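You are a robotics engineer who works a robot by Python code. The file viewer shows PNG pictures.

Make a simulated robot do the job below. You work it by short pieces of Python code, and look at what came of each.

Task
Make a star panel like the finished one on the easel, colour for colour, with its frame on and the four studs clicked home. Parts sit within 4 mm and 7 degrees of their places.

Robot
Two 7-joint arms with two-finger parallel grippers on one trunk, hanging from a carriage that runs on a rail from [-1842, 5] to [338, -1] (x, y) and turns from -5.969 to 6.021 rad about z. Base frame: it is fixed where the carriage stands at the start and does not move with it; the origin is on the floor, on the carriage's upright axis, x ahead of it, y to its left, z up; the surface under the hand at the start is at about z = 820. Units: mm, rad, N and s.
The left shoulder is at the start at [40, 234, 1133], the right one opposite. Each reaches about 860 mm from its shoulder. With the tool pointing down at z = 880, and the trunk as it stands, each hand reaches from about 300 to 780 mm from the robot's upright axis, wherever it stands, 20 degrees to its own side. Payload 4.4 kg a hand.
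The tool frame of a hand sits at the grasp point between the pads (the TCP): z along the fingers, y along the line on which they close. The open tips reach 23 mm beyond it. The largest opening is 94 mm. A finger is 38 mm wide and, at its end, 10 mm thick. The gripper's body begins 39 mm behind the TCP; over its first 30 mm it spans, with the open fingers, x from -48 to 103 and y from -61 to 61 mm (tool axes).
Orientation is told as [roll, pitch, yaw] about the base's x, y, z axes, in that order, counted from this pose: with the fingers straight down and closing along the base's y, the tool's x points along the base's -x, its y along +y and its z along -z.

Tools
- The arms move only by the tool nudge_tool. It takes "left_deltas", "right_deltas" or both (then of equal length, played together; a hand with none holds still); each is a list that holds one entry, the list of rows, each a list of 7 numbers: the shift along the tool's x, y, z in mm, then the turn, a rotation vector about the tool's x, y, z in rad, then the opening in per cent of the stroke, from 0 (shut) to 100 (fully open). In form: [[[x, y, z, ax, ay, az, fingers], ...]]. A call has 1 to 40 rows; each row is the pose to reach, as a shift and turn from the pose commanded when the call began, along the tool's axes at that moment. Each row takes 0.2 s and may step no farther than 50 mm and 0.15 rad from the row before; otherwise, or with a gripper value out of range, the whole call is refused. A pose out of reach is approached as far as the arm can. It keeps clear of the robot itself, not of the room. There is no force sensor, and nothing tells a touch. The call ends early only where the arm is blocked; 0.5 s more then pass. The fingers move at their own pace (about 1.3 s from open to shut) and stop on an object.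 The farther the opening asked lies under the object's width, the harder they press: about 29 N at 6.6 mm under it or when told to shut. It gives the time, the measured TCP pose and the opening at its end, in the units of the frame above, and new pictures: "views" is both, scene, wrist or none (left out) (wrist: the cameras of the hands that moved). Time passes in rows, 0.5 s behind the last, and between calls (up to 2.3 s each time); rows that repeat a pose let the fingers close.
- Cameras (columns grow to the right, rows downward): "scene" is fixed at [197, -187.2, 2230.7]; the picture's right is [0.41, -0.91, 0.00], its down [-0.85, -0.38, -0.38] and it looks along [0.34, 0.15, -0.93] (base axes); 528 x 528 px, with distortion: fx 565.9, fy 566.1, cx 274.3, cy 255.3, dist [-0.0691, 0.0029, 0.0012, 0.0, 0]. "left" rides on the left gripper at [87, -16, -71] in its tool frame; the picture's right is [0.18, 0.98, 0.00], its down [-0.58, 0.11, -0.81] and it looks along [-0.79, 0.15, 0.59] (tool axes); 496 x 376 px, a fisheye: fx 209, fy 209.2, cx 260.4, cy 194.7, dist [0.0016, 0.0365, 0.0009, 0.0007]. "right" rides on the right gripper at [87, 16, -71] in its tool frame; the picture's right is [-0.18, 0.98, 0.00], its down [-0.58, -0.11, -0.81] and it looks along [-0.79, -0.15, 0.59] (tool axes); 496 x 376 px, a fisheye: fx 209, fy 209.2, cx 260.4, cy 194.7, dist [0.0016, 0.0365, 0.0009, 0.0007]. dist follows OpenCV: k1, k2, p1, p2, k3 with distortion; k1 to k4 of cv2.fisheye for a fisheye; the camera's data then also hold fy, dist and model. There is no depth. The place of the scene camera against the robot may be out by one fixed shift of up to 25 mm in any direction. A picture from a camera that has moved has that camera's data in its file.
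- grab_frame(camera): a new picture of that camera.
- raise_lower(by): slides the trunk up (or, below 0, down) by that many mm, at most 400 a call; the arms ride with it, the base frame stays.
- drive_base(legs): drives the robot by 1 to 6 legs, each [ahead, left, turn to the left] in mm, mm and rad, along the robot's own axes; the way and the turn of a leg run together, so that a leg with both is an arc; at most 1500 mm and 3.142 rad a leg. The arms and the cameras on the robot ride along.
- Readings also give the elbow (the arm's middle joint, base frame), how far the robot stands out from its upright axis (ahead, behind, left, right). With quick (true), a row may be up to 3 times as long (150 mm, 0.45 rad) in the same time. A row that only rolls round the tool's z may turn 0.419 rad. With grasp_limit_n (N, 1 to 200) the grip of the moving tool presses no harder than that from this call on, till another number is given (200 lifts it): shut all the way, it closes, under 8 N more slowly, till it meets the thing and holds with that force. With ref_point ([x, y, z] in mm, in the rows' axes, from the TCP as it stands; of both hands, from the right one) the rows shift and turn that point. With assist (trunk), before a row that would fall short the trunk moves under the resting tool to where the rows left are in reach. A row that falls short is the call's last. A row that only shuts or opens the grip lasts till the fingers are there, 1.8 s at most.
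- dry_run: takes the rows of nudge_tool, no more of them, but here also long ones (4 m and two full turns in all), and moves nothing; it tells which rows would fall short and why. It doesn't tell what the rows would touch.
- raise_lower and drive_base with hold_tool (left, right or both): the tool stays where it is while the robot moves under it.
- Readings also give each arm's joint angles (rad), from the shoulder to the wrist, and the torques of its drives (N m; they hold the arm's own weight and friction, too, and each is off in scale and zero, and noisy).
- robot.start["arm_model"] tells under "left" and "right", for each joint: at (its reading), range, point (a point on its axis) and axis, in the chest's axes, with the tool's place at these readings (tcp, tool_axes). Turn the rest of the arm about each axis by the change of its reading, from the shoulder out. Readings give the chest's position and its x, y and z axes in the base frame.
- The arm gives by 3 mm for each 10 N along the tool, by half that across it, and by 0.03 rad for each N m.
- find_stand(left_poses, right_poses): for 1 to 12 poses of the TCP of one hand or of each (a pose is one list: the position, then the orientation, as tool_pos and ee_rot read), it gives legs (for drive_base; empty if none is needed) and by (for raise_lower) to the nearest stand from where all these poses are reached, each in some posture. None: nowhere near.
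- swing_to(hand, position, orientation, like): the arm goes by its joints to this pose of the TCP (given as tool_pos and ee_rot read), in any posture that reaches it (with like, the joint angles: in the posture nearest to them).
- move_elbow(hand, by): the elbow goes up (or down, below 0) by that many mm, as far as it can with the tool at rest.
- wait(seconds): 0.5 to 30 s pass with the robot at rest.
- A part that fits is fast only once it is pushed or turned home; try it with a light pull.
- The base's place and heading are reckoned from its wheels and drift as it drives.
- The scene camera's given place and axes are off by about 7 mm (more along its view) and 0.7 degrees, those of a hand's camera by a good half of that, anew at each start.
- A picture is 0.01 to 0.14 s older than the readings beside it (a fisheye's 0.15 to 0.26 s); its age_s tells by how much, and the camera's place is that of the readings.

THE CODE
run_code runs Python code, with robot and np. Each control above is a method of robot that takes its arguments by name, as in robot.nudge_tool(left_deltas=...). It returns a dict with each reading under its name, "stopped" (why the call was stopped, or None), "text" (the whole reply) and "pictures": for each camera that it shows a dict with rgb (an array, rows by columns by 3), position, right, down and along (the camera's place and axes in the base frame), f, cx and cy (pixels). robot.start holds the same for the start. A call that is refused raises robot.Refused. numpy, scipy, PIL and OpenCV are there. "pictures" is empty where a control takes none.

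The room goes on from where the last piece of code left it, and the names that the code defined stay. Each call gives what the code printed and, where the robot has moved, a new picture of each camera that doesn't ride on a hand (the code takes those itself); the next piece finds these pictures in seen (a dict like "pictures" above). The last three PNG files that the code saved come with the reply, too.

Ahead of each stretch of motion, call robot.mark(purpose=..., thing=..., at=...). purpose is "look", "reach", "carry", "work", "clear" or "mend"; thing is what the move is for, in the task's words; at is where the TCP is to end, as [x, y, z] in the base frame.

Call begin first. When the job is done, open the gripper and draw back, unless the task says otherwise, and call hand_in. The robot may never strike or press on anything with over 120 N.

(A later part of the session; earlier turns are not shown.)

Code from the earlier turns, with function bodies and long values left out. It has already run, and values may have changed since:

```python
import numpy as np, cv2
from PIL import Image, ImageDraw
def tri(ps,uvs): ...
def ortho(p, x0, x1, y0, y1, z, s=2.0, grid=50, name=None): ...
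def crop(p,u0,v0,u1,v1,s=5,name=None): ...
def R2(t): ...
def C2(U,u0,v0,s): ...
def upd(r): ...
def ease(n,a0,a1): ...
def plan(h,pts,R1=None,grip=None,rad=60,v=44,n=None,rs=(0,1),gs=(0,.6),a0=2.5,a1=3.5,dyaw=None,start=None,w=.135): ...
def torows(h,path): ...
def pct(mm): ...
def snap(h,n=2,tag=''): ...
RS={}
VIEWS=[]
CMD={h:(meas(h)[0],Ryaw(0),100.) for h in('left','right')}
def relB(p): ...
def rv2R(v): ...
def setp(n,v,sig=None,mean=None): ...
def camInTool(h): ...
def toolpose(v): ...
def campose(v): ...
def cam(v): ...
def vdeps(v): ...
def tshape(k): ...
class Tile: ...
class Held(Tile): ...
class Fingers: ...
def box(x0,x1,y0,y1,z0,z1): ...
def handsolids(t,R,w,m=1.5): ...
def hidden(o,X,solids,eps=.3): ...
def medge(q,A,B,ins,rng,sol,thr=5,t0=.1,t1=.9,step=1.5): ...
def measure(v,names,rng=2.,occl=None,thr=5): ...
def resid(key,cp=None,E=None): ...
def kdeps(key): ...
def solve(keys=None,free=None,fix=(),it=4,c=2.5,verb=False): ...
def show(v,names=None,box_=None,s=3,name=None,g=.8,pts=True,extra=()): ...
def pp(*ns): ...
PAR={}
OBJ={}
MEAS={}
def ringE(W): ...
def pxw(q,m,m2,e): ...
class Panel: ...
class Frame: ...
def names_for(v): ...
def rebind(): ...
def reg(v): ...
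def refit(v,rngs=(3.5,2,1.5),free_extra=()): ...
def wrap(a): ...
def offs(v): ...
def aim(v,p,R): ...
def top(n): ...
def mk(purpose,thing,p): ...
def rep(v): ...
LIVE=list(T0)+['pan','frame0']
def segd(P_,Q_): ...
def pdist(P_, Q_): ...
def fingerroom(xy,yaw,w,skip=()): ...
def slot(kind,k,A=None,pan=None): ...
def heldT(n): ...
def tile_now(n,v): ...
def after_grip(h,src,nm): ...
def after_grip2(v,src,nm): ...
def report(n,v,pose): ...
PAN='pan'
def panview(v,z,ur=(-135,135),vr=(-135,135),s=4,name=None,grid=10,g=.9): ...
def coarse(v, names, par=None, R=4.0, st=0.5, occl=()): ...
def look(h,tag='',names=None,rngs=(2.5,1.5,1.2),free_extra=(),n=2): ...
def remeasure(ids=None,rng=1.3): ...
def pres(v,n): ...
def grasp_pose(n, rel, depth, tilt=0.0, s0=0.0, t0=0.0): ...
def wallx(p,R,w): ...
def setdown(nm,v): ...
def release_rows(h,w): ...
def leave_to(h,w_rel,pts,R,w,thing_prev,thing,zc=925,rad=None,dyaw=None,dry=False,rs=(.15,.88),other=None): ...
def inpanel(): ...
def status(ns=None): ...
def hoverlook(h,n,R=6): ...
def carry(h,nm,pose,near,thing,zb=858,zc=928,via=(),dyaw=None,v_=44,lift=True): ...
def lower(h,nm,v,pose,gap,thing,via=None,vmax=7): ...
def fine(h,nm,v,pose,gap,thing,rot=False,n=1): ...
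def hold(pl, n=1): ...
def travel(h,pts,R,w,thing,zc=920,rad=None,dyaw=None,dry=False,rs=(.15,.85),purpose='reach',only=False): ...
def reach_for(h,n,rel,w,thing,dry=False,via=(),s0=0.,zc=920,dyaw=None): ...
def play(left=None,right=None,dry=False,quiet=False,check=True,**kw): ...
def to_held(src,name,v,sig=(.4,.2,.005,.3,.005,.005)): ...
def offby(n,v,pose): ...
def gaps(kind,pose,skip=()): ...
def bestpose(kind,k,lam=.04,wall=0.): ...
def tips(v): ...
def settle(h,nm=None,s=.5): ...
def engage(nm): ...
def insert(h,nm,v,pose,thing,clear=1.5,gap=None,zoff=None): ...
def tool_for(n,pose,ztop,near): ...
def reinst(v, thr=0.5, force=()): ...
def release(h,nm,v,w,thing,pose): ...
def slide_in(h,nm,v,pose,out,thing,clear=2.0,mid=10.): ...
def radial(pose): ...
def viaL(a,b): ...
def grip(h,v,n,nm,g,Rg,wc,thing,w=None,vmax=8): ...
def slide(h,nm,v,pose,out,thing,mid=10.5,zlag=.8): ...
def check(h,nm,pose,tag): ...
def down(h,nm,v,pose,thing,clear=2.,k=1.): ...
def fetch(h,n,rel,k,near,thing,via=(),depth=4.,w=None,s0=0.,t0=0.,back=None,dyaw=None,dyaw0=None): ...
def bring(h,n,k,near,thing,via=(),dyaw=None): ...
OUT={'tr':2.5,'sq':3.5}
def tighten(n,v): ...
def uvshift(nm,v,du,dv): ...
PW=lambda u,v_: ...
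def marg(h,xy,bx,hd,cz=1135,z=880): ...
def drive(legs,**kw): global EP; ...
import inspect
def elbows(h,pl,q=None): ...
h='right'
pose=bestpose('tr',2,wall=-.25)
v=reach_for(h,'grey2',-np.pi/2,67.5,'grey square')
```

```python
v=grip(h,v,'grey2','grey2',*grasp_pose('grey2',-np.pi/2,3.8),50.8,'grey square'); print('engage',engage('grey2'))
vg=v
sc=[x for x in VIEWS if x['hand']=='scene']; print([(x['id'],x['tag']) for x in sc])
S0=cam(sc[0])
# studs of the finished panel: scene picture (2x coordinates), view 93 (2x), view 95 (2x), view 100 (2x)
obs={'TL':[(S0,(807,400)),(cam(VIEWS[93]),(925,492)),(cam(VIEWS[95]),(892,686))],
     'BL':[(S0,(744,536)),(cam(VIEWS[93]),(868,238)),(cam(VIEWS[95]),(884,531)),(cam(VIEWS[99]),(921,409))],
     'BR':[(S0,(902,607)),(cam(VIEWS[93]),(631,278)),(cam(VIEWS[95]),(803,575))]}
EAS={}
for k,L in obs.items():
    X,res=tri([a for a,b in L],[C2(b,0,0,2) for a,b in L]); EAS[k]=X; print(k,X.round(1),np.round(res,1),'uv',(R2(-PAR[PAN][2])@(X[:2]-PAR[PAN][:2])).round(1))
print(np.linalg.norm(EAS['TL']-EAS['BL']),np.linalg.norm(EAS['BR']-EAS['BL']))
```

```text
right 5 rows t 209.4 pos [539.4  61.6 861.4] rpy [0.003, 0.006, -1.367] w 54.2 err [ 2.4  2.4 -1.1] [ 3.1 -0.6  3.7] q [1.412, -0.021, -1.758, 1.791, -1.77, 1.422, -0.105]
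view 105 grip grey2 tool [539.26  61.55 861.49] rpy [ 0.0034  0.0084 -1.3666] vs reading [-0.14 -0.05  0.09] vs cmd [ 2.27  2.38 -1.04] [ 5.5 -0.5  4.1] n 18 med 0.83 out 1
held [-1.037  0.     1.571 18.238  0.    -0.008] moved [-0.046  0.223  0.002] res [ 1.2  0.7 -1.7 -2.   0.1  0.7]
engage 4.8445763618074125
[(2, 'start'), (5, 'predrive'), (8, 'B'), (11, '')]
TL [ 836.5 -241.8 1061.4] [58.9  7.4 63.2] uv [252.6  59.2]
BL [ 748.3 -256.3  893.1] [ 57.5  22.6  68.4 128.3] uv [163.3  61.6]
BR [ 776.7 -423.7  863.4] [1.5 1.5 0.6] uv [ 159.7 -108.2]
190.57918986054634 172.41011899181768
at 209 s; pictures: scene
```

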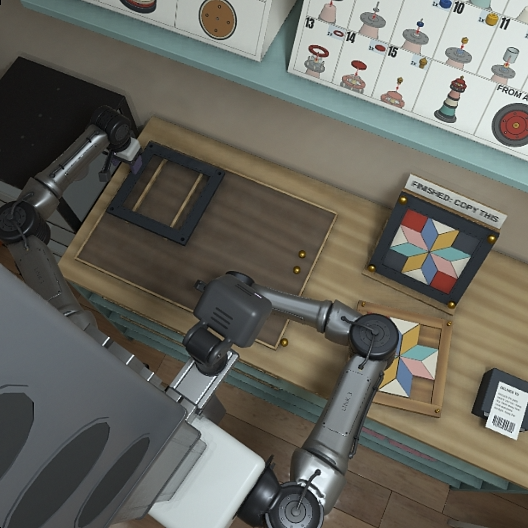

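```python
obs={'TL':[(S0,(807,400)),(cam(VIEWS[93]),(925,492))],
     'BL':[(S0,(744,536)),(cam(VIEWS[93]),(868,238)),(cam(VIEWS[95]),(884,531))],
     'BR':[(S0,(902,607)),(cam(VIEWS[93]),(631,278)),(cam(VIEWS[95]),(803,575)),(cam(VIEWS[99]),(921,409))],
     'TR':[(S0,(983,478)),(cam(VIEWS[95]),(892,686))]}
for k,L in obs.items():
    X,res=tri([a for a,b in L],[C2(b,0,0,2) for a,b in L]); EAS[k]=X; print(k,X.round(1),np.round(res,1),'uv',(R2(-PAR[PAN][2])@(X[:2]-PAR[PAN][:2])).round(1))
print(np.linalg.norm(EAS['TL']-EAS['BL']),np.linalg.norm(EAS['BR']-EAS['BL']),np.linalg.norm(EAS['TR']-EAS['BR']))
a=crop(VIEWS[93],280,80,496,290,5,'a.png'); ortho(S0,450,950,-620,-100,845,2,50,'b.png');
```

```text
TL [ 893.6 -207.7 1057.1] [1.8 1.8] uv [315.2  81.9]
BL [ 784.1 -202.8  865. ] [1.2 1.3 1. ] uv [208.5 107.4]
BR [ 776.5 -424.3  863.3] [2.1 1.  0.6 1.5] uv [ 159.4 -108.7]
TR [ 885.4 -427.6 1058.2] [1.2 1.2] uv [ 265.7 -132.5]
221.2901827822018 221.6444073865747 223.30287188938303
at 209 s; pictures: a.png, b.png
```

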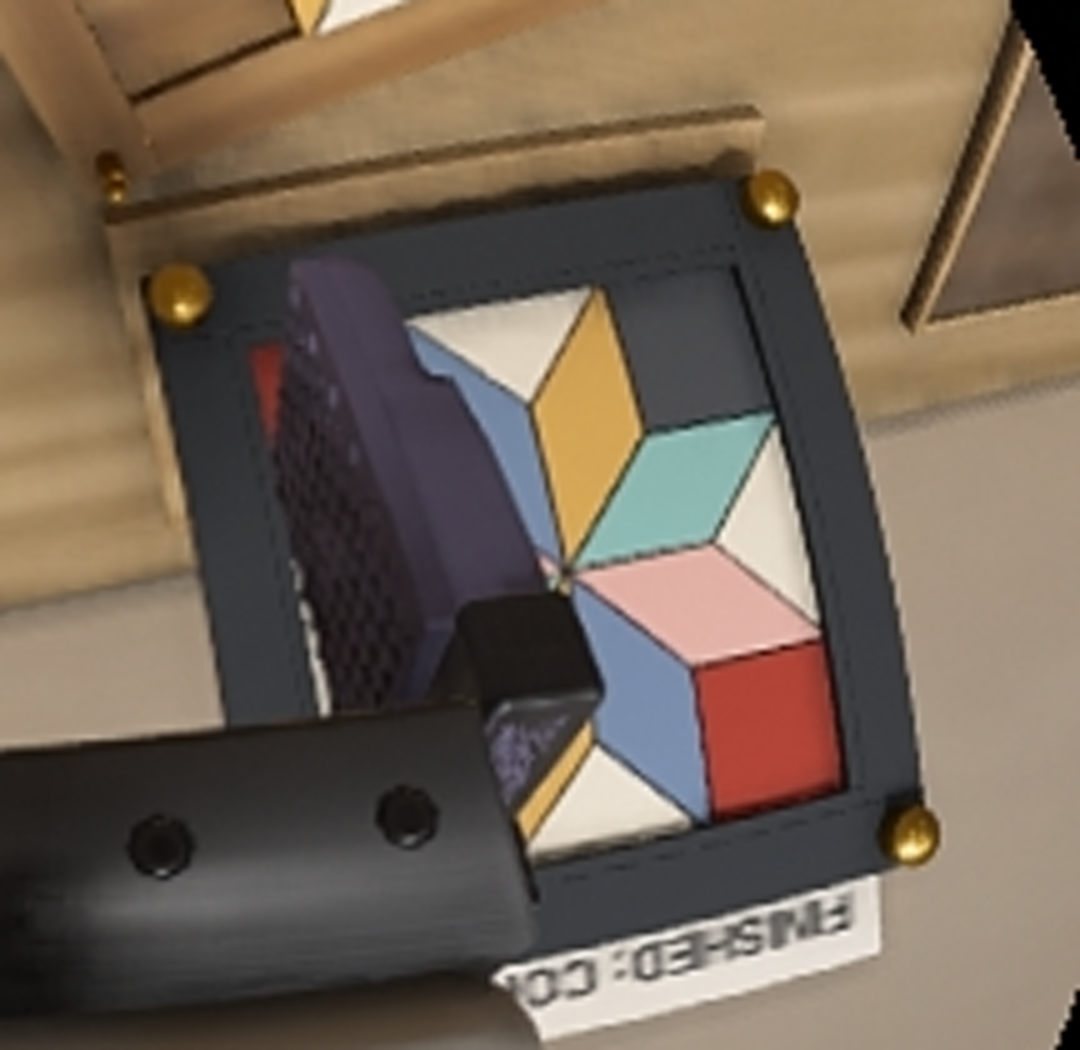

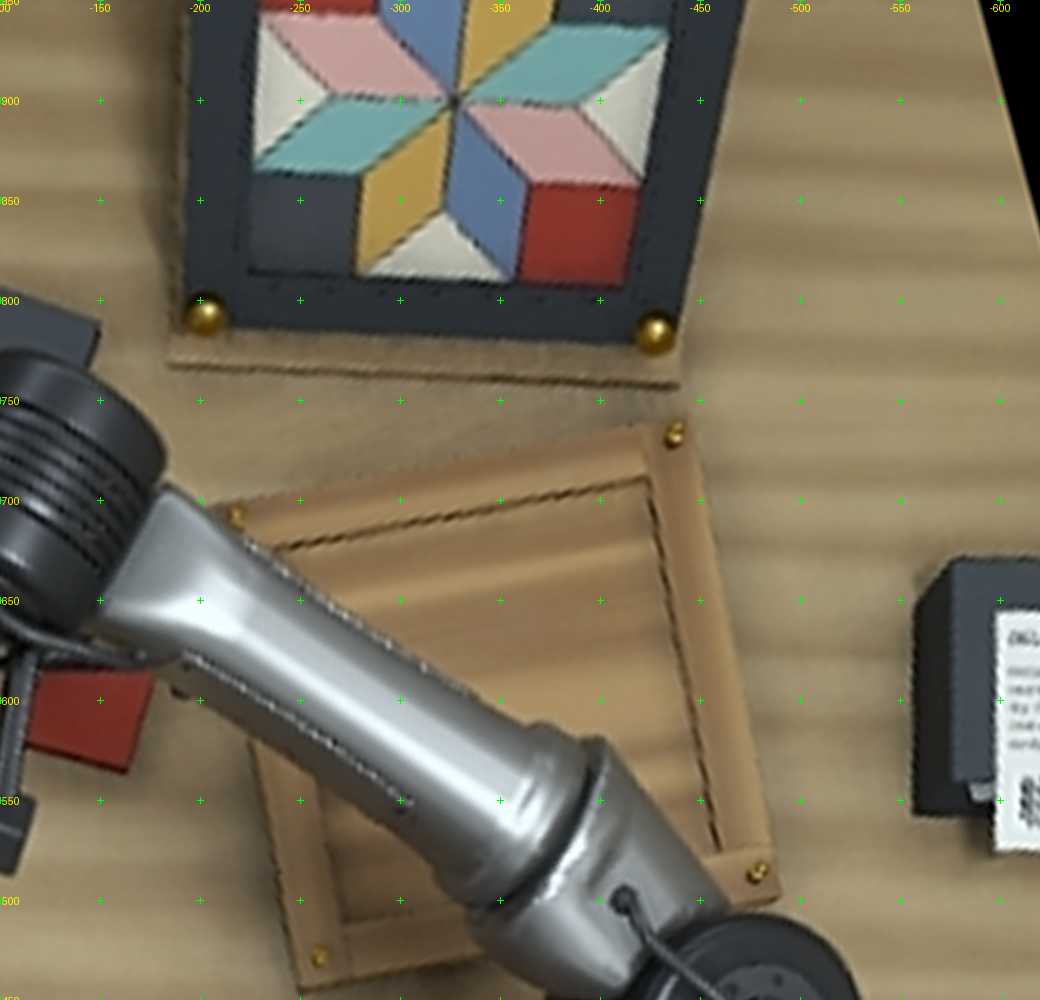

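```python
def bring_dry(h,n,k,near,via=()):
    kind=OBJ[n+'h'].kind; pose=bestpose(kind,k); p3=pose.copy(); p3[:2]+=OUT[kind]*radial(pose)
    p,R=tool_for(n+'h',p3,858+PAR['size'][3],near); p0=CMD[h][0]
    pl=hold(plan(h,[np.r_[p0[:2],928]]+list(via)+[np.r_[p[:2],928],p],R,rad=[45]+[100]*len(via)+[45],rs=(.12,.85),v=44,a1=4.5)); r=play(**{h:pl},dry=True)
    assert 'every row' in r['text']
bring_dry(h,'grey2',3,np.radians(-79))
v,pose=bring(h,'grey2',3,np.radians(-79),'grey square'); tighten('grey2',v); report('grey2h',v,pose); print('engage',engage('grey2'))
show(v,None,None,2,'a.png');
```

```text
best sq 3 shift uv [-0.04 -0.24] deg 0.0 {"yel1p''''": 0.71, "teal1p'": 1.11, 'tr3p': 2.17, 'tr4p': 3.88, '+u': 1.01, '-v': 0.74}
18 rows: every row is in reach
best sq 3 shift uv [-0.04 -0.24] deg 0.0 {"yel1p''''": 0.71, "teal1p'": 1.11, 'tr3p': 2.17, 'tr4p': 3.88, '+u': 1.01, '-v': 0.74}
right 18 rows t 213.1 pos [ 683.9 -402.6  890.1] rpy [0.001, 0.002, -1.384] w 54.2 err [ 2.2  1.8 -1.2] [ 2.2 -0.6 -2.6] q [1.508, 0.84, -1.714, 1.543, -1.606, 1.379, -1.22]
view 106 hover place grey2 tool [ 684.63 -400.78  890.97] rpy [ 0.0006  0.0011 -1.3833] vs reading [0.73 1.82 0.87] vs cmd [ 2.92  3.66 -0.33] [ 1.1 -0.4 -1.9] n 96 med 0.84 out 7
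held [-0.579 -0.     1.572 18.778 -0.004 -0.016] res [-0.1  0.6 -0.6 -1.1 -0.  -0.3]
tile off [3.01 3.23] deg -0.03 bottom over floor 19.1 tilt [0.0006 0.0154]
moved: ["pink1p''''", "blue2p''''"]
best sq 3 shift uv [-0.17 -0.1 ] deg -0.0 {"yel1p''''": 0.63, "teal1p'": 1.01, 'tr3p': 2.08, 'tr4p': 3.64, '+u': 1.15, '-v': 0.88}
held [-0.577 -0.     1.572 18.779 -0.003 -0.016] res [-0.2  0.7 -0.6 -1.  -0.1 -0.3]
tile off [6.04 1.18] deg -0.05 bottom over floor 19.13 tilt [-0.      0.0154]
held [-1.176  0.     1.572 18.113 -0.001 -0.006] res [ 0.3  1.7 -1.8 -2.   0.2  0.4]
tile off [5.92 1.76] deg -0.08 bottom over floor 19.81 tilt [-0.0003  0.0054]
engage 4.969813569447076
at 213 s; pictures: scene, a.png
```

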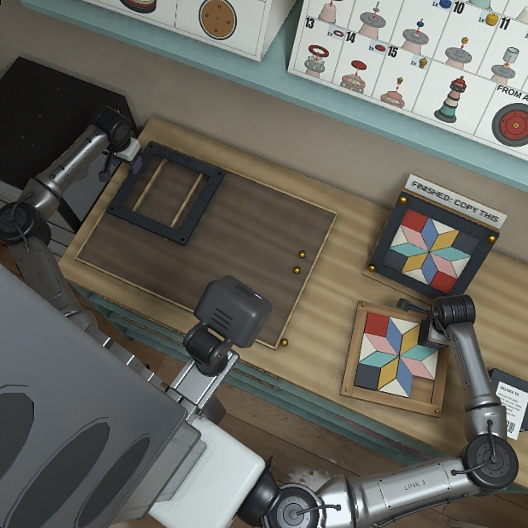

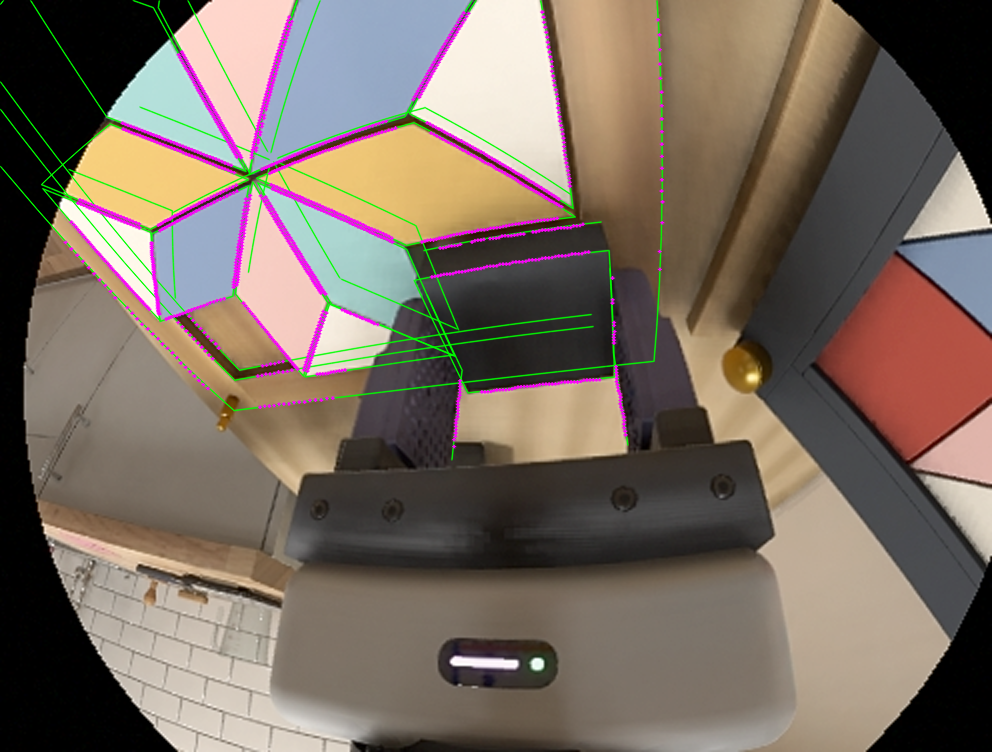

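```python
v=look(h,'hover place grey2 b',LIVE+['grey2h'],free_extra=['grey2h']+inpanel()); solve(it=2,verb=True); refit(v,(1.3,),['grey2h']+inpanel()); rep(v); pp('m_right')
pose=bestpose('sq',3,wall=-.4); report('grey2h',v,pose)
v=slide(h,'grey2',v,pose,3.0*radial(pose),'grey square',mid=10.8)
show(v,None,(150,50,380,230),4,'a.png',pts=False);
```

```text
n 7284 median|r| 0.64 >3: 0.042
view 107 hover place grey2 b tool [ 684.6  -400.82  891.02] rpy [ 0.0005  0.0009 -1.3841] vs reading [0.7  1.78 0.92] vs cmd [ 2.89  3.61 -0.28] [ 1.  -0.3 -2.8] n 94 med 0.7 out 5
m_right [ 6.8877  0.1732 -2.6887  0.0022 -0.0079 -0.0064] +- [0.1391 0.0712 0.1595 0.0004 0.0005 0.0004]
best sq 3 shift uv [-0.26 -0.01] deg -0.0 {"yel1p''''": 0.55, "teal1p'": 0.93, 'tr3p': 1.99, 'tr4p': 3.44, '+u': 1.21, '-v': 0.95}
held [-1.039 -0.     1.573 18.306 -0.002 -0.008] res [ 0.1  1.3 -1.4 -1.4  0.1  0.1]
tile off [6.04 1.49] deg -0.06 bottom over floor 19.61 tilt [0.0003 0.0077]
view 108 mid grey2 tool [ 677.98 -402.73  881.81] rpy [-0.0001  0.0016 -1.3838] vs reading [0.18 1.57 0.61] vs cmd [ 2.3   3.18 -1.48] [ 2.5  0.1 -3.4] n 92 med 0.69 out 4
held [-1.108 -0.     1.573 18.24  -0.003 -0.009] res [0.3 0.7 0.2 1.8]
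tile off [-0.6  -0.34] deg -0.01 bottom over floor 10.46 tilt [0.0015 0.0077]
tips over tops 5.62 gaps {"yel1p''''": 0.8, "teal1p'": 0.3, 'tr3p': 1.36, 'tr4p': 3.65, '+u': 1.86, '-v': 0.72}
at 215 s; pictures: scene, a.png
```

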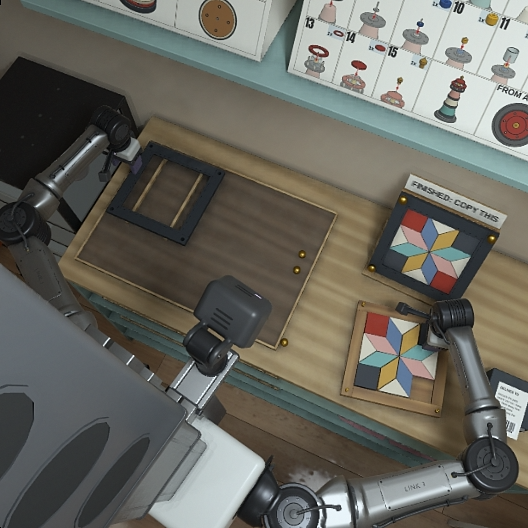

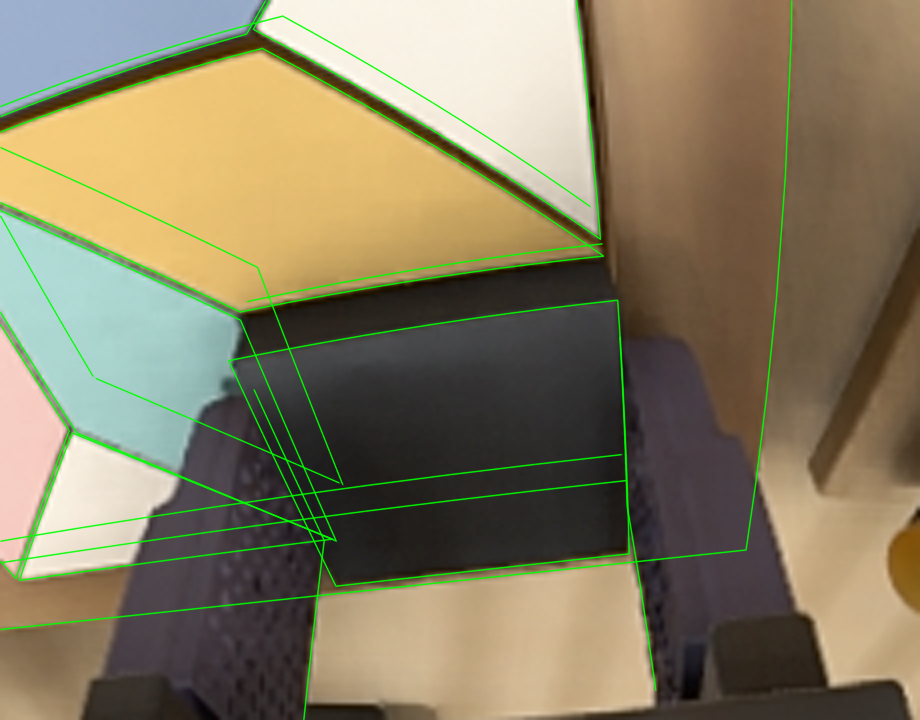

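```python
v=down(h,'grey2',v,pose,'grey square',clear=1.4,k=.9)
show(v,None,(150,50,380,230),4,'a.png',pts=False);
```

```text
view 109 low grey2 tool [ 678.11 -403.4   878.69] rpy [ 0.0004  0.0019 -1.3841] vs reading [ 0.01 -0.    1.09] vs cmd [ 1.89  2.2  -0.38] [ 3.  -0.3 -3.7] n 92 med 0.59 out 5
held [-1.114  0.     1.573 18.227 -0.003 -0.009] res [-0.2  0.1  0.3  0.2]
tile off [-0.47 -1.  ] deg -0.02 bottom over floor 7.35 tilt [0.0011 0.0075]
tips over tops 2.48 gaps {"yel1p''''": 1.49, "teal1p'": 0.32, 'tr3p': 1.38, 'tr4p': 4.32, '+u': 1.85, '-v': 0.04}
at 216 s; pictures: scene, a.png
```

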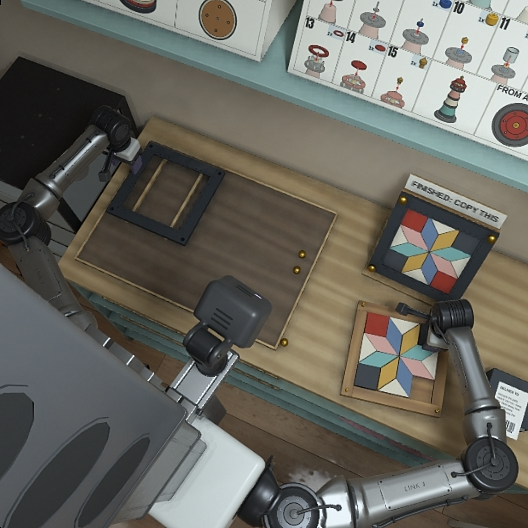

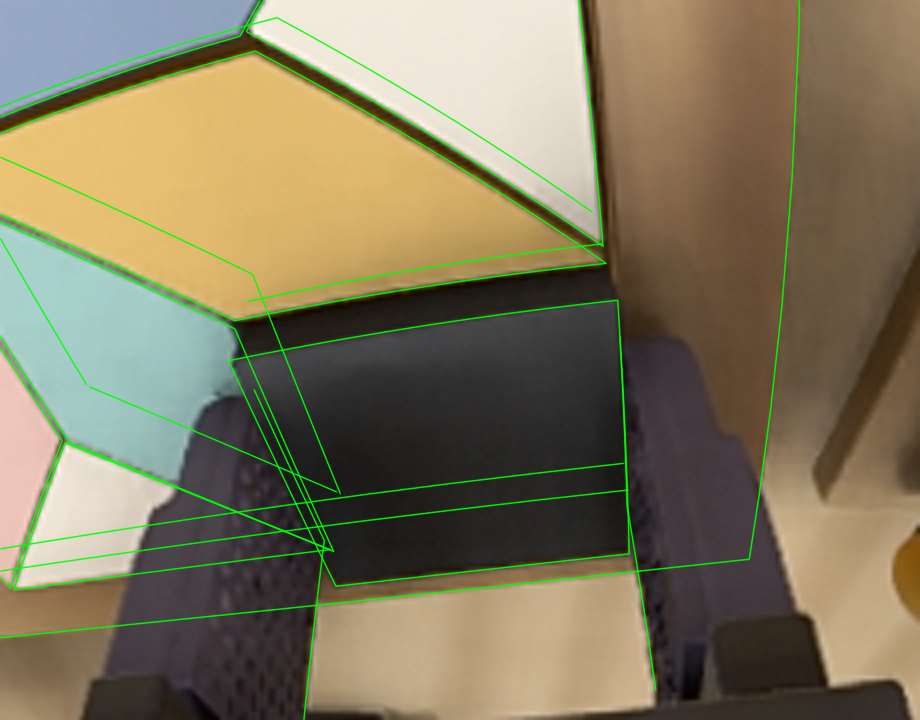

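```python
def shift_down(h,nm,pose,d,thing):
    p0,R0,g=CMD[h]; d=np.array(d,float)
    pl=[(p0+d*[1,1,0],R0,g),(p0+d*[1,1,.3],R0,g),(p0+d,R0,g),(p0+d,R0,g)]
    mk('carry',thing,p0+d); play(**{h:pl},quiet=True)
    return check(h,nm,pose,'low2 ')
v=shift_down(h,'grey2',pose,[.1,1.15,-1.3],'grey square')
show(v,None,(150,50,380,230),4,'a.png',pts=False);
```

```text
view 110 low2 grey2 tool [ 678.51 -402.07  877.31] rpy [ 0.0002  0.0014 -1.3841] vs reading [-0.49  0.43  0.61] vs cmd [ 2.18  2.38 -0.46] [ 2.4 -0.2 -3.7] n 92 med 0.64 out 3
held [-1.111  0.     1.573 18.221 -0.003 -0.009] res [-0.5 -0.   0.3  0.2]
tile off [-0.07  0.32] deg -0.01 bottom over floor 5.98 tilt [0.0013 0.0081]
tips over tops 1.12 gaps {"yel1p''''": 0.27, "teal1p'": 0.96, 'tr3p': 2.02, 'tr4p': 3.09, '+u': 1.22, '-v': 1.27}
at 217 s; pictures: scene, a.png
```

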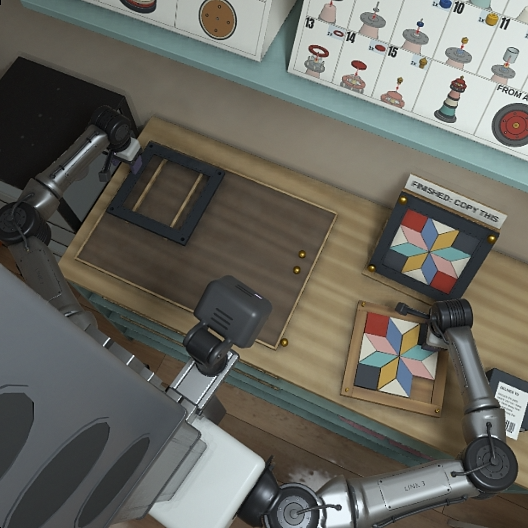

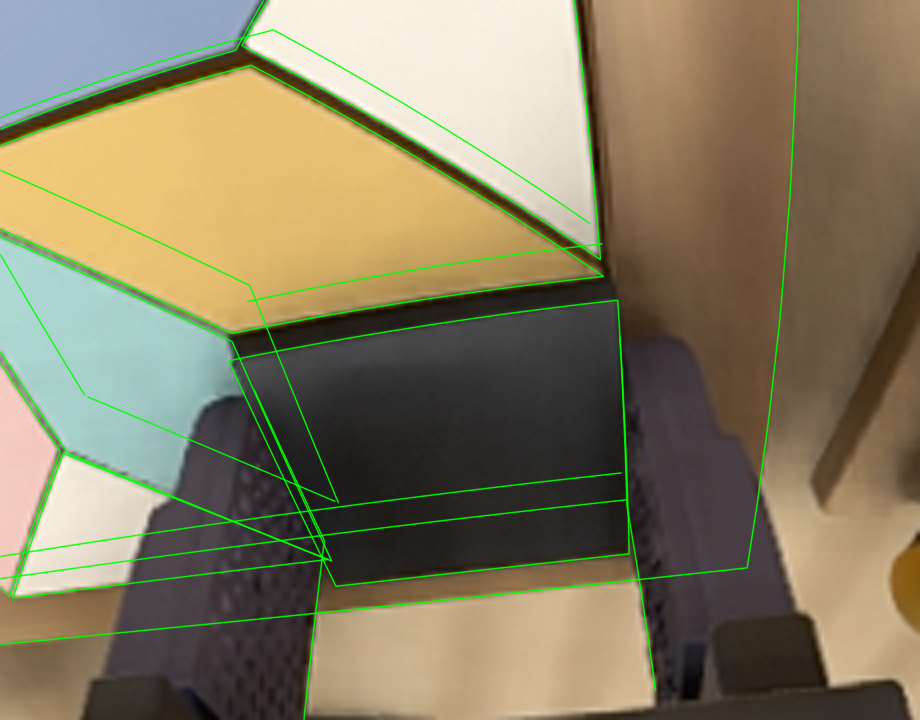

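```python
v=release(h,'grey2',v,61.5,'grey square',('sq',3))
show(v,None,(150,50,380,230),4,'a.png',pts=False);
```

```text
moved: ["teal1p''"]
view 111 released grey2 tool [ 678.45 -402.06  877.39] rpy [-0.0003  0.0016 -1.3843] vs reading [-0.45  0.44  0.69] vs cmd [ 2.13  2.4  -0.38] [ 2.6  0.3 -3.9] n 100 med 0.66 out 4
(111, 'grey2p') [0 1 2 3] [0.07 0.12 0.36 0.09]
  yel1p'''' ('di', 7) off uv [-0.2  -0.43] deg -0.39
  yel2p ('di', 3) off uv [ 0.4  -0.59] deg -0.29
  pink2p'' ('di', 1) off uv [-0.05  0.25] deg -0.36
  pink1p'''' ('di', 5) off uv [0.21 0.46] deg -0.29
  blue1p' ('di', 0) off uv [-1.23  0.47] deg 0.03
  blue2p'''' ('di', 4) off uv [-0.82 -1.09] deg -0.26
  teal2p' ('di', 2) off uv [-0.07  0.89] deg 0.26
  teal1p'' ('di', 6) off uv [ 0.46 -0.33] deg 0.25
  tr2p ('tr', 1) off uv [0.92 0.53] deg 0.43
  tr3p ('tr', 3) off uv [-0.21  0.93] deg -0.01
  tr4p ('tr', 0) off uv [-1.48  1.39] deg -0.26
  red1p' ('sq', 0) off uv [-1.28 -0.02] deg -0.0
  grey1p ('sq', 1) off uv [1.21 0.67] deg 0.38
  tr1p ('tr', 2) off uv [ 0.59 -1.07] deg 0.18
  grey2p ('sq', 3) off uv [-0.64  0.87] deg -0.05
at 218 s; pictures: scene, a.png
```

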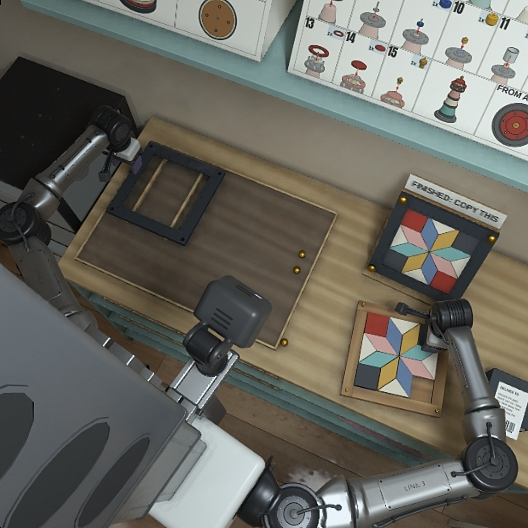

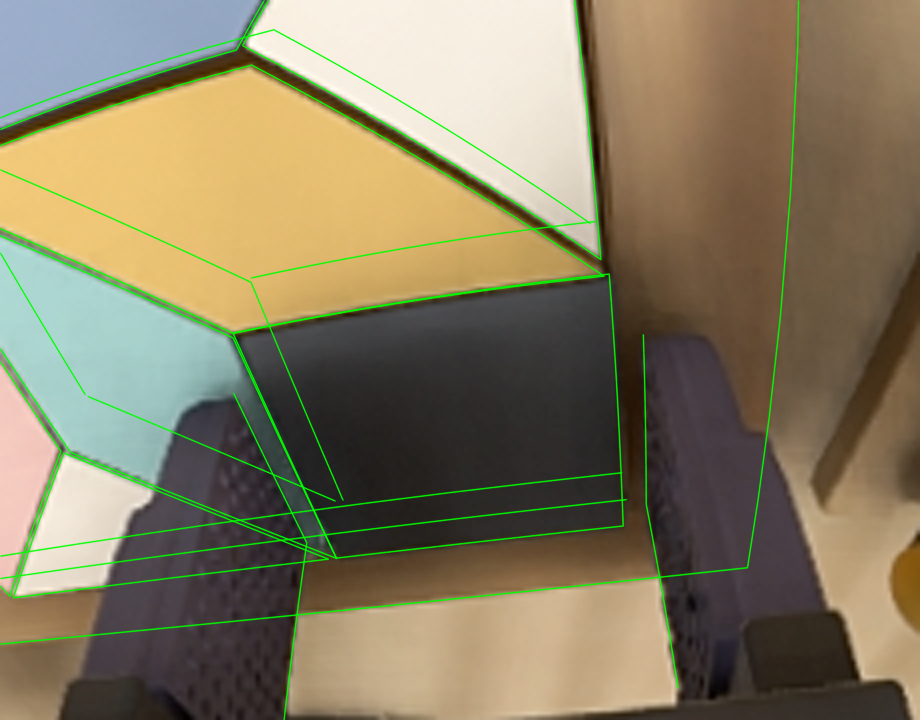

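```python
def unreinst(m):
    n=m[:-1]; LIVE[LIVE.index(m)]=n
    for k in [k for k in MEAS if k[1]==m]: MEAS.pop(k)
    for vv in VIEWS:
        if 'names' in vv and m in vv['names']: vv['names']=[x for x in vv['names'] if x!=m]
for m in ("pink1p''''","blue2p''''","teal1p''"): unreinst(m)
r=reach_for(h,'red2',-np.pi/2,67.5,'red square',dry=True)
v=reach_for(h,'red2',-np.pi/2,67.5,'red square')
show(v,None,None,2,'a.png');
```

```text
finger room {}
20 rows: every row is in reach
finger room {}
right 20 rows t 221.7 pos [558.6 141.7 879.6] rpy [-0.002, 0.003, -1.573] w 67.3 err [ 3.3  1.2 -0.7] [ 3.   2.  -1.4] q [1.422, -0.237, -1.716, 1.518, -1.709, 1.452, 0.031]
coarse (array([ 0. , -0.5]), np.float64(0.968385751627877))
view 112 hover red2 tool [558.16 142.43 879.43] rpy [-0.0025  0.0025 -1.5728] vs reading [-0.44  0.73 -0.17] vs cmd [ 2.89  1.95 -0.85] [ 2.5  2.5 -1.2] n 18 med 0.72 out 1
(112, 'red2') [0 4 1 2 3] [ 0.04 -0.4   0.11 -0.05  0.05]
red2 moved [ 0.001 -0.    -0.   ]
at 222 s; pictures: scene, a.png
```

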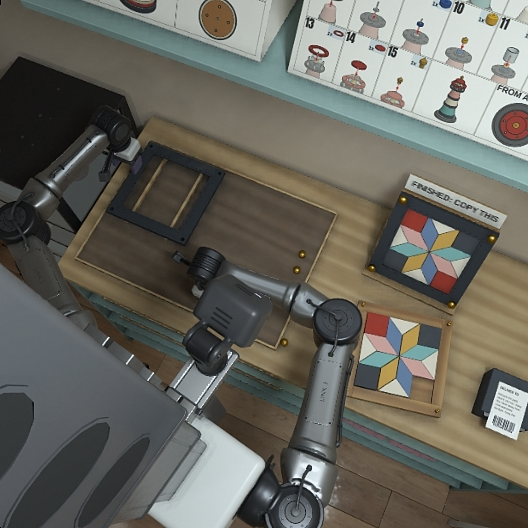

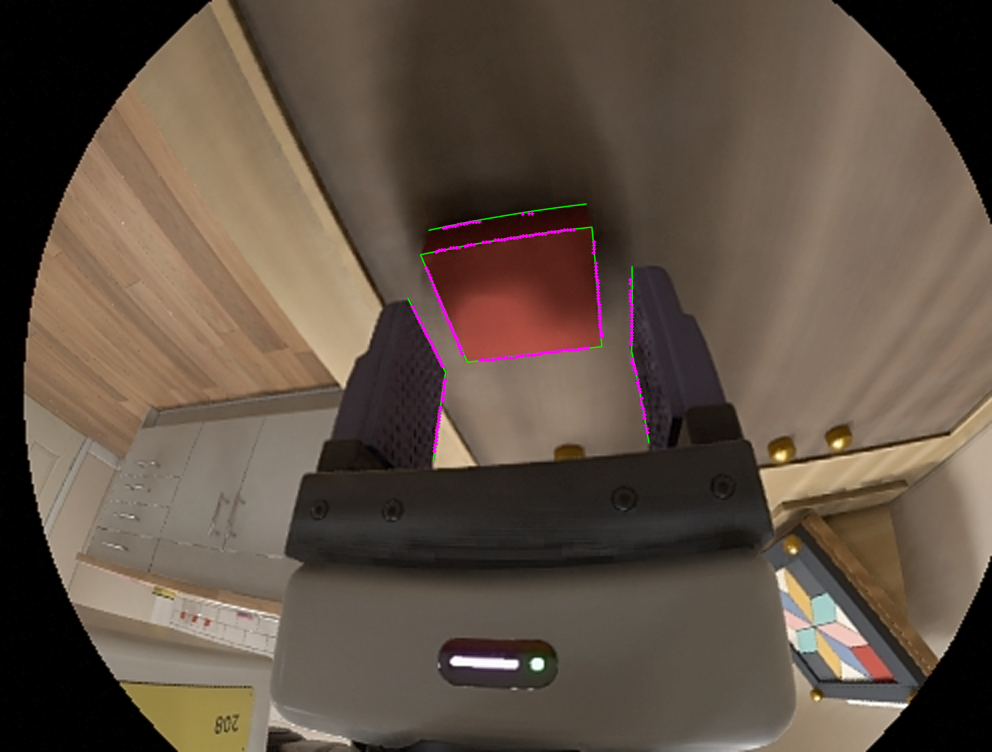

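```python
v=grip(h,v,'red2','red2',*grasp_pose('red2',-np.pi/2,2.9),50.8,'red square'); print('engage',engage('red2'))
assert 53<RS['right_gripper_width']<55.6 and engage('red2')>1.8
bring_dry(h,'red2',2,np.radians(-79))
_reinst=reinst
def reinst(v,thr=.9,force=()): return _reinst(v,thr,force)
v,pose=bring(h,'red2',2,np.radians(-79),'red square'); tighten('red2',v); report('red2h',v,pose); print('engage',engage('red2'))
show(v,None,None,2,'a.png');
```

```text
right 4 rows t 223.5 pos [554.  140.6 863.1] rpy [0.001, -0.006, -1.572] w 54.2 err [ 1.6  2.1 -1.1] [-3.5  1.5 -1.6] q [1.401, -0.239, -1.744, 1.517, -1.731, 1.438, 0.04]
view 113 grip red2 tool [554.   141.43 862.41] rpy [ 0.0012 -0.0058 -1.5728] vs reading [-0.    0.83 -0.69] vs cmd [ 1.61  2.91 -1.82] [-3.2  1.2 -2.4] n 10 med 0.71 out 2
held [-0.067  0.     1.571 19.134  0.     0.006] moved [ 0.003  0.911 -0.002] res [0.1 0.3 0.2 0.5]
engage 3.911004755349353
best sq 2 shift uv [ 0.16 -0.47] deg 0.0 {"pink1p'''": 1.47, "blue2p'''": 0.59, 'tr3p': 1.71, 'tr1p': 1.42, '-u': 1.12, '-v': 0.49}
20 rows: every row is in reach
best sq 2 shift uv [ 0.16 -0.47] deg 0.0 {"pink1p'''": 1.47, "blue2p'''": 0.59, 'tr3p': 1.71, 'tr1p': 1.42, '-u': 1.12, '-v': 0.49}
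right 20 rows t 227.8 pos [ 545.9 -428.6  890.8] rpy [0.001, -0.002, -1.384] w 54.2 err [ 1.7  1.5 -1.4] [-1.8 -1.4 -2.6] q [1.466, 1.197, -1.705, 2.009, -1.707, 1.379, -1.101]
view 114 hover place red2 tool [ 545.84 -428.98  890.56] rpy [ 0.0006 -0.0001 -1.3842] vs reading [-0.06 -0.38 -0.24] vs cmd [ 1.68  1.09 -1.62] [ 0.  -0.6 -2.8] n 88 med 1.01 out 7
held [ 0.608 -0.     1.571 19.859 -0.001 -0.004] res [ 0.1  0.6 -1.3 -1.9 -0.  -0.4]
tile off [1.82 0.43] deg -0.12 bottom over floor 17.59 tilt [-0.0007  0.0043]
moved: ["pink1p''''"]
best sq 2 shift uv [ 0.26 -0.35] deg -0.0 {"pink1p''''": 1.29, "blue2p'''": 0.49, 'tr3p': 1.63, 'tr1p': 1.29, '-u': 1.22, '-v': 0.61}
held [ 0.608 -0.     1.571 19.86  -0.001 -0.004] res [ 0.1  0.6 -1.3 -1.9 -0.1 -0.4]
tile off [-0.21 -2.59] deg -0.13 bottom over floor 17.66 tilt [-0.0004  0.0044]
held [ 0.234 -0.     1.571 19.453 -0.    -0.   ] res [ 0.1  0.6 -1.9 -2.4 -0.1 -0.4]
tile off [-0.29 -2.21] deg -0.14 bottom over floor 18.12 tilt [0.0005 0.0004]
engage 3.5922259312328713
at 228 s; pictures: scene, a.png
```

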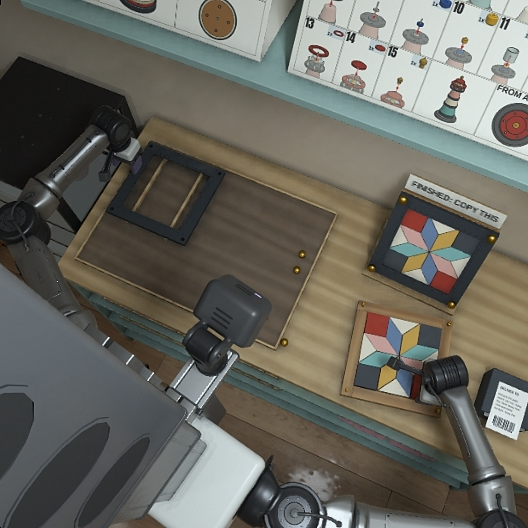

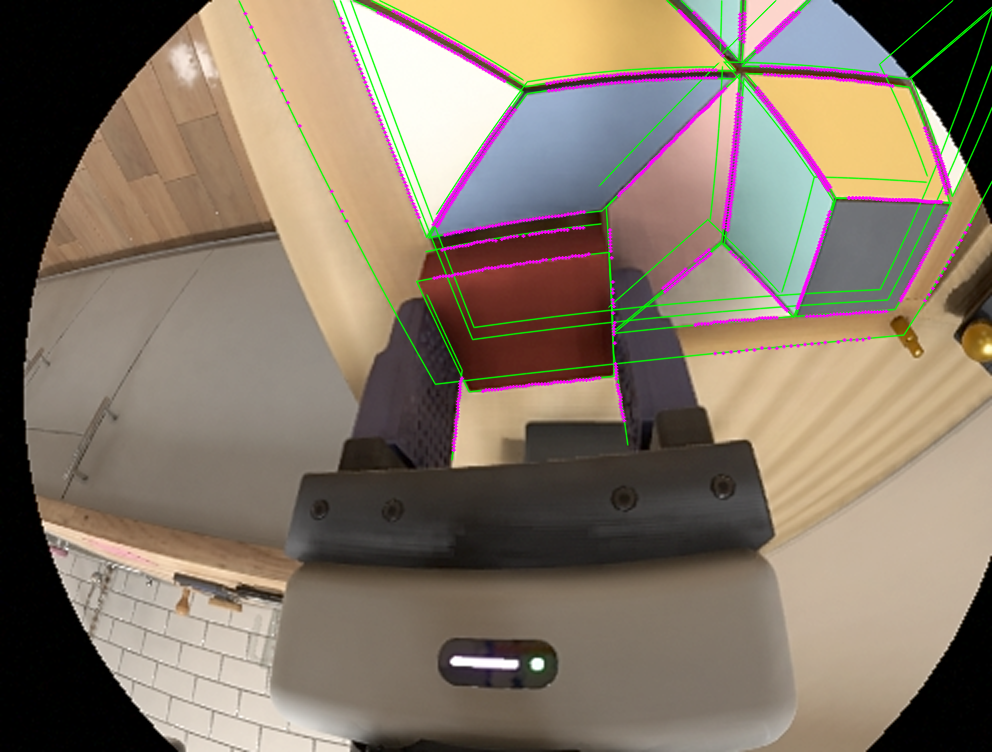

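```python
unreinst("pink1p''''")
v=look(h,'hover place red2 b',LIVE+['red2h'],free_extra=['red2h']+inpanel()); solve(it=1,verb=True); refit(v,(1.3,),['red2h']+inpanel()); rep(v)
pose=bestpose('sq',2,wall=-.4); pose[:2]+=R2(PAR[PAN][2])@[0,.55]; report('red2h',v,pose); print(gaps('sq',pose))
v=slide(h,'red2',v,pose,3.0*radial(pose),'red square',mid=10.3,zlag=.4)
show(v,None,(150,50,380,230),4,'a.png',pts=False);
```

```text
n 7754 median|r| 0.64 >3: 0.044
view 115 hover place red2 b tool [ 545.79 -429.02  890.63] rpy [ 0.0003 -0.0001 -1.3846] vs reading [-0.11 -0.42 -0.17] vs cmd [ 1.64  1.05 -1.55] [-0.1 -0.3 -3.2] n 92 med 0.85 out 11
best sq 2 shift uv [ 0.4  -0.25] deg 0.0 {"pink1p'''": 1.26, "blue2p'''": 0.38, 'tr3p': 1.49, 'tr1p': 1.15, '-u': 1.31, '-v': 0.66}
held [ 0.441 -0.     1.572 19.669 -0.001 -0.002] res [ 0.1  0.8 -1.6 -2.3 -0.  -0.4]
tile off [-0.27 -3.17] deg -0.13 bottom over floor 17.77 tilt [-0.0001  0.0023]
{"pink1p'''": 1.26, "blue2p'''": -0.17, 'tr3p': 1.49, 'tr1p': 0.6, '-u': 1.31, '-v': 1.21}
view 116 mid red2 tool [ 546.84 -425.15  883.92] rpy [ 0.0002 -0.001  -1.3818] vs reading [-0.06  1.45 -0.08] vs cmd [ 2.42  1.74 -1.19] [-1.  -0.7 -2.7] n 82 med 1.22 out 13
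held [ 0.42  -0.     1.572 19.64  -0.001 -0.002] res [-0.5  0.2  0.5 -0.2]
tile off [0.78 0.7 ] deg 0.04 bottom over floor 11.08 tilt [-0.0002  0.0029]
tips over tops 7.72 gaps {"pink1p'''": 0.39, "blue2p'''": -0.73, 'tr3p': 0.59, 'tr1p': 0.66, '-u': 2.19, '-v': 1.72}
at 230 s; pictures: scene, a.png
```

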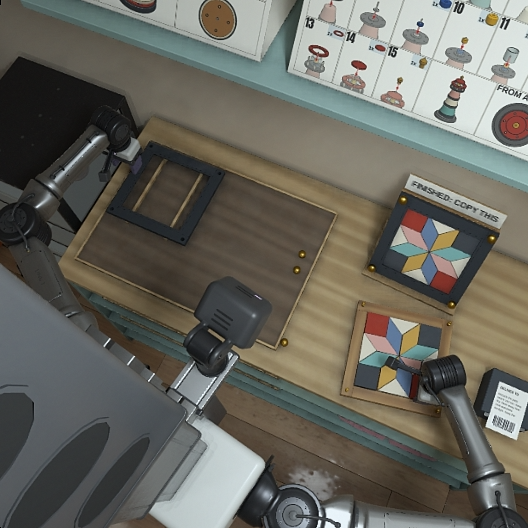

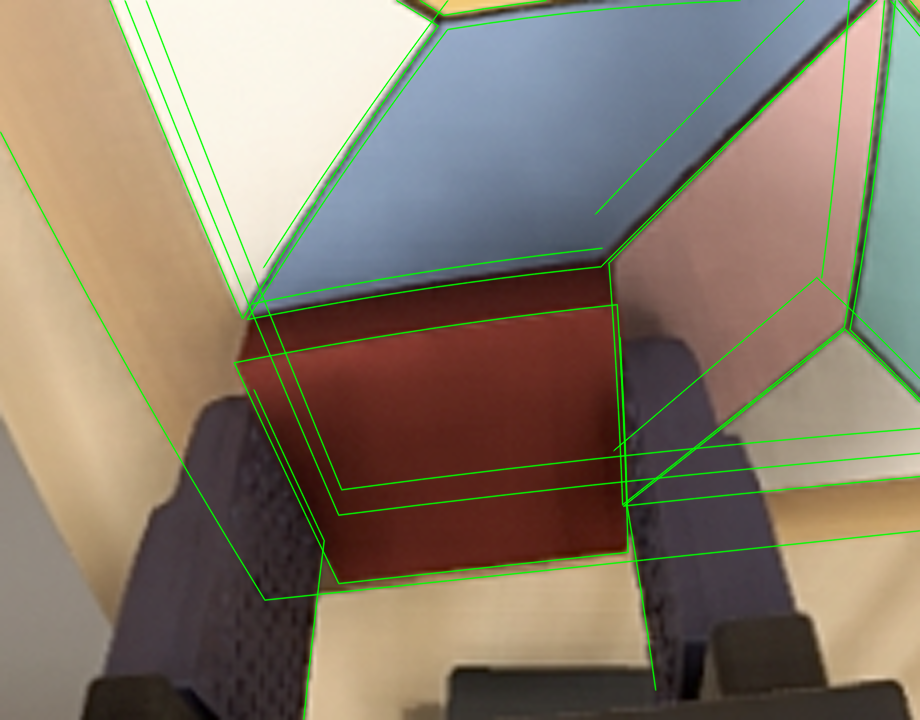

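```python
reinst(v,force=["blue2p'''"]); rep(v); status(["blue2p''''"]); c,th,_=tile_now('red2h',v); print(gaps('sq',np.r_[c[:2],th]))
pose=bestpose('sq',2,wall=-.5)
v=down(h,'red2',v,pose,'red square',clear=1.7,k=.7)
show(v,None,(150,50,380,230),4,'a.png',pts=False);
```

```text
moved: ["blue2p''''"]
view 116 mid red2 tool [ 546.7  -425.04  883.89] rpy [ 0.0006 -0.0007 -1.3831] vs reading [-0.2   1.56 -0.11] vs cmd [ 2.27  1.86 -1.22] [-0.6 -1.1 -4. ] n 86 med 0.98 out 15
  blue2p'''' ('di', 4) off uv [ 1.   -0.03] deg -0.88
{"pink1p'''": 0.47, "blue2p''''": 0.23, 'tr3p': 0.74, 'tr1p': 0.46, '-u': 2.08, '-v': 1.87}
best sq 2 shift uv [0.45 0.11] deg 0.0 {"pink1p'''": 1.23, "blue2p''''": 1.09, 'tr3p': 1.46, 'tr1p': 0.83, '-u': 1.36, '-v': 1.02}
view 117 low red2 tool [ 546.17 -425.34  877.57] rpy [ 0.0017 -0.0011 -1.3803] vs reading [0.77 0.96 0.27] vs cmd [ 2.13  2.25 -1.55] [-0.8 -2.2 -1.2] n 84 med 1.34 out 18
held [ 0.44  -0.     1.572 19.637 -0.001 -0.002] res [-1.3 -0.3  0.3  0.4]
tile off [0.06 0.67] deg 0.14 bottom over floor 4.74 tilt [-0.0015  0.0027]
tips over tops 1.32 gaps {"pink1p'''": 1.0, "blue2p''''": 0.53, 'tr3p': 1.22, 'tr1p': 0.27, '-u': 1.47, '-v': 1.6}
at 231 s; pictures: scene, a.png
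```

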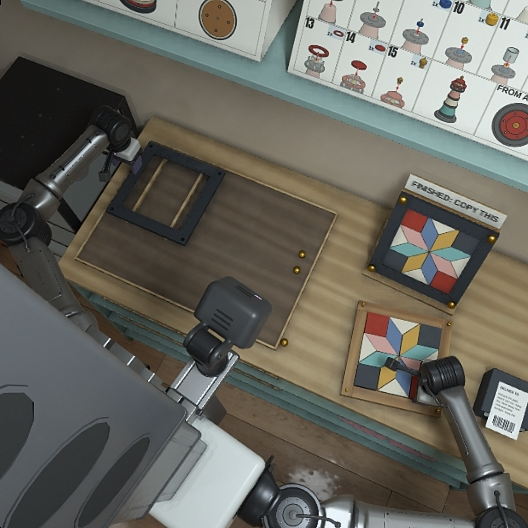

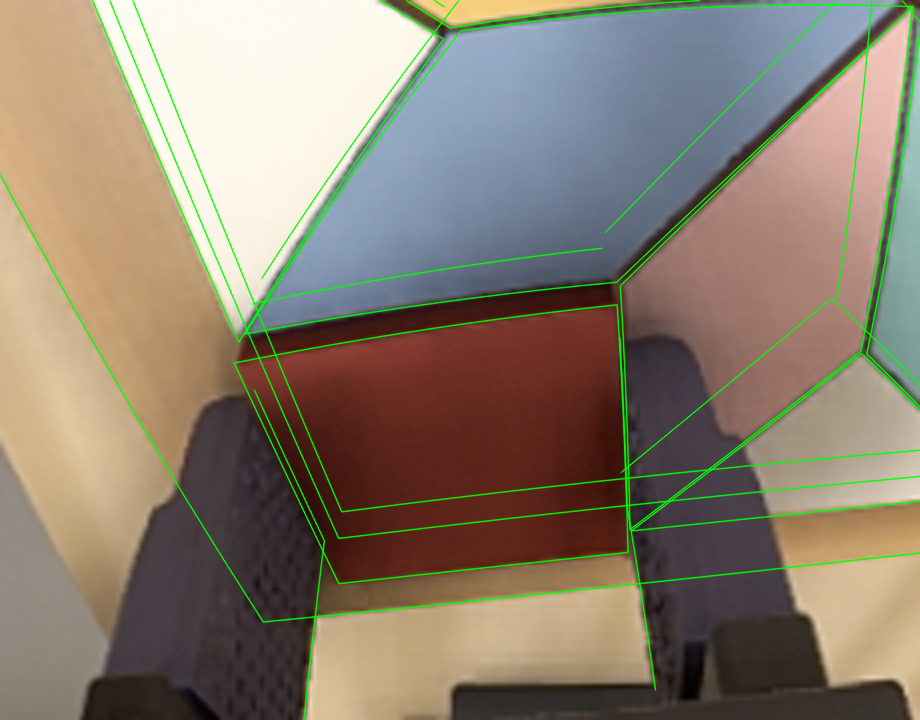

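```python
v=release(h,'red2',v,61.5,'red square',('sq',2))
show(v,None,None,2,'a.png',pts=False);
Image.fromarray(cv2.resize(v['rgb'],None,fx=2,fy=2,interpolation=cv2.INTER_CUBIC)).save('b.png')
```

```text
view 118 released red2 tool [ 546.05 -425.31  877.51] rpy [ 0.0007 -0.0021 -1.3806] vs reading [0.15 0.79 0.31] vs cmd [ 2.01  2.28 -1.61] [-2.  -1.4 -1.5] n 92 med 1.44 out 18
(118, 'red2p') [0 1 2 3] [-0.06 -0.15 -0.43 -0.14]
  yel1p'''' ('di', 7) off uv [-0.23 -0.46] deg -0.38
  yel2p ('di', 3) off uv [ 0.44 -0.61] deg -0.26
  pink2p'' ('di', 1) off uv [-0.07  0.23] deg -0.39
  pink1p''' ('di', 5) off uv [0.35 0.33] deg 0.0
  blue1p' ('di', 0) off uv [-1.19  0.43] deg 0.1
  blue2p'''' ('di', 4) off uv [1.17 0.13] deg -0.92
  teal2p' ('di', 2) off uv [-0.09  0.84] deg 0.24
  teal1p' ('di', 6) off uv [ 0.11 -0.41] deg -0.32
  tr2p ('tr', 1) off uv [0.9  0.49] deg 0.43
  tr3p ('tr', 3) off uv [-0.16  0.97] deg 0.03
  tr4p ('tr', 0) off uv [-1.49  1.32] deg -0.3
  red1p' ('sq', 0) off uv [-1.29 -0.05] deg -0.0
  grey1p ('sq', 1) off uv [1.18 0.63] deg 0.4
  tr1p ('tr', 2) off uv [ 0.53 -1.11] deg 0.0
  grey2p ('sq', 3) off uv [-0.8   0.72] deg -0.34
  red2p ('sq', 2) off uv [0.49 0.8 ] deg 0.18
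at 232 s; pictures: scene, a.png, b.png
```

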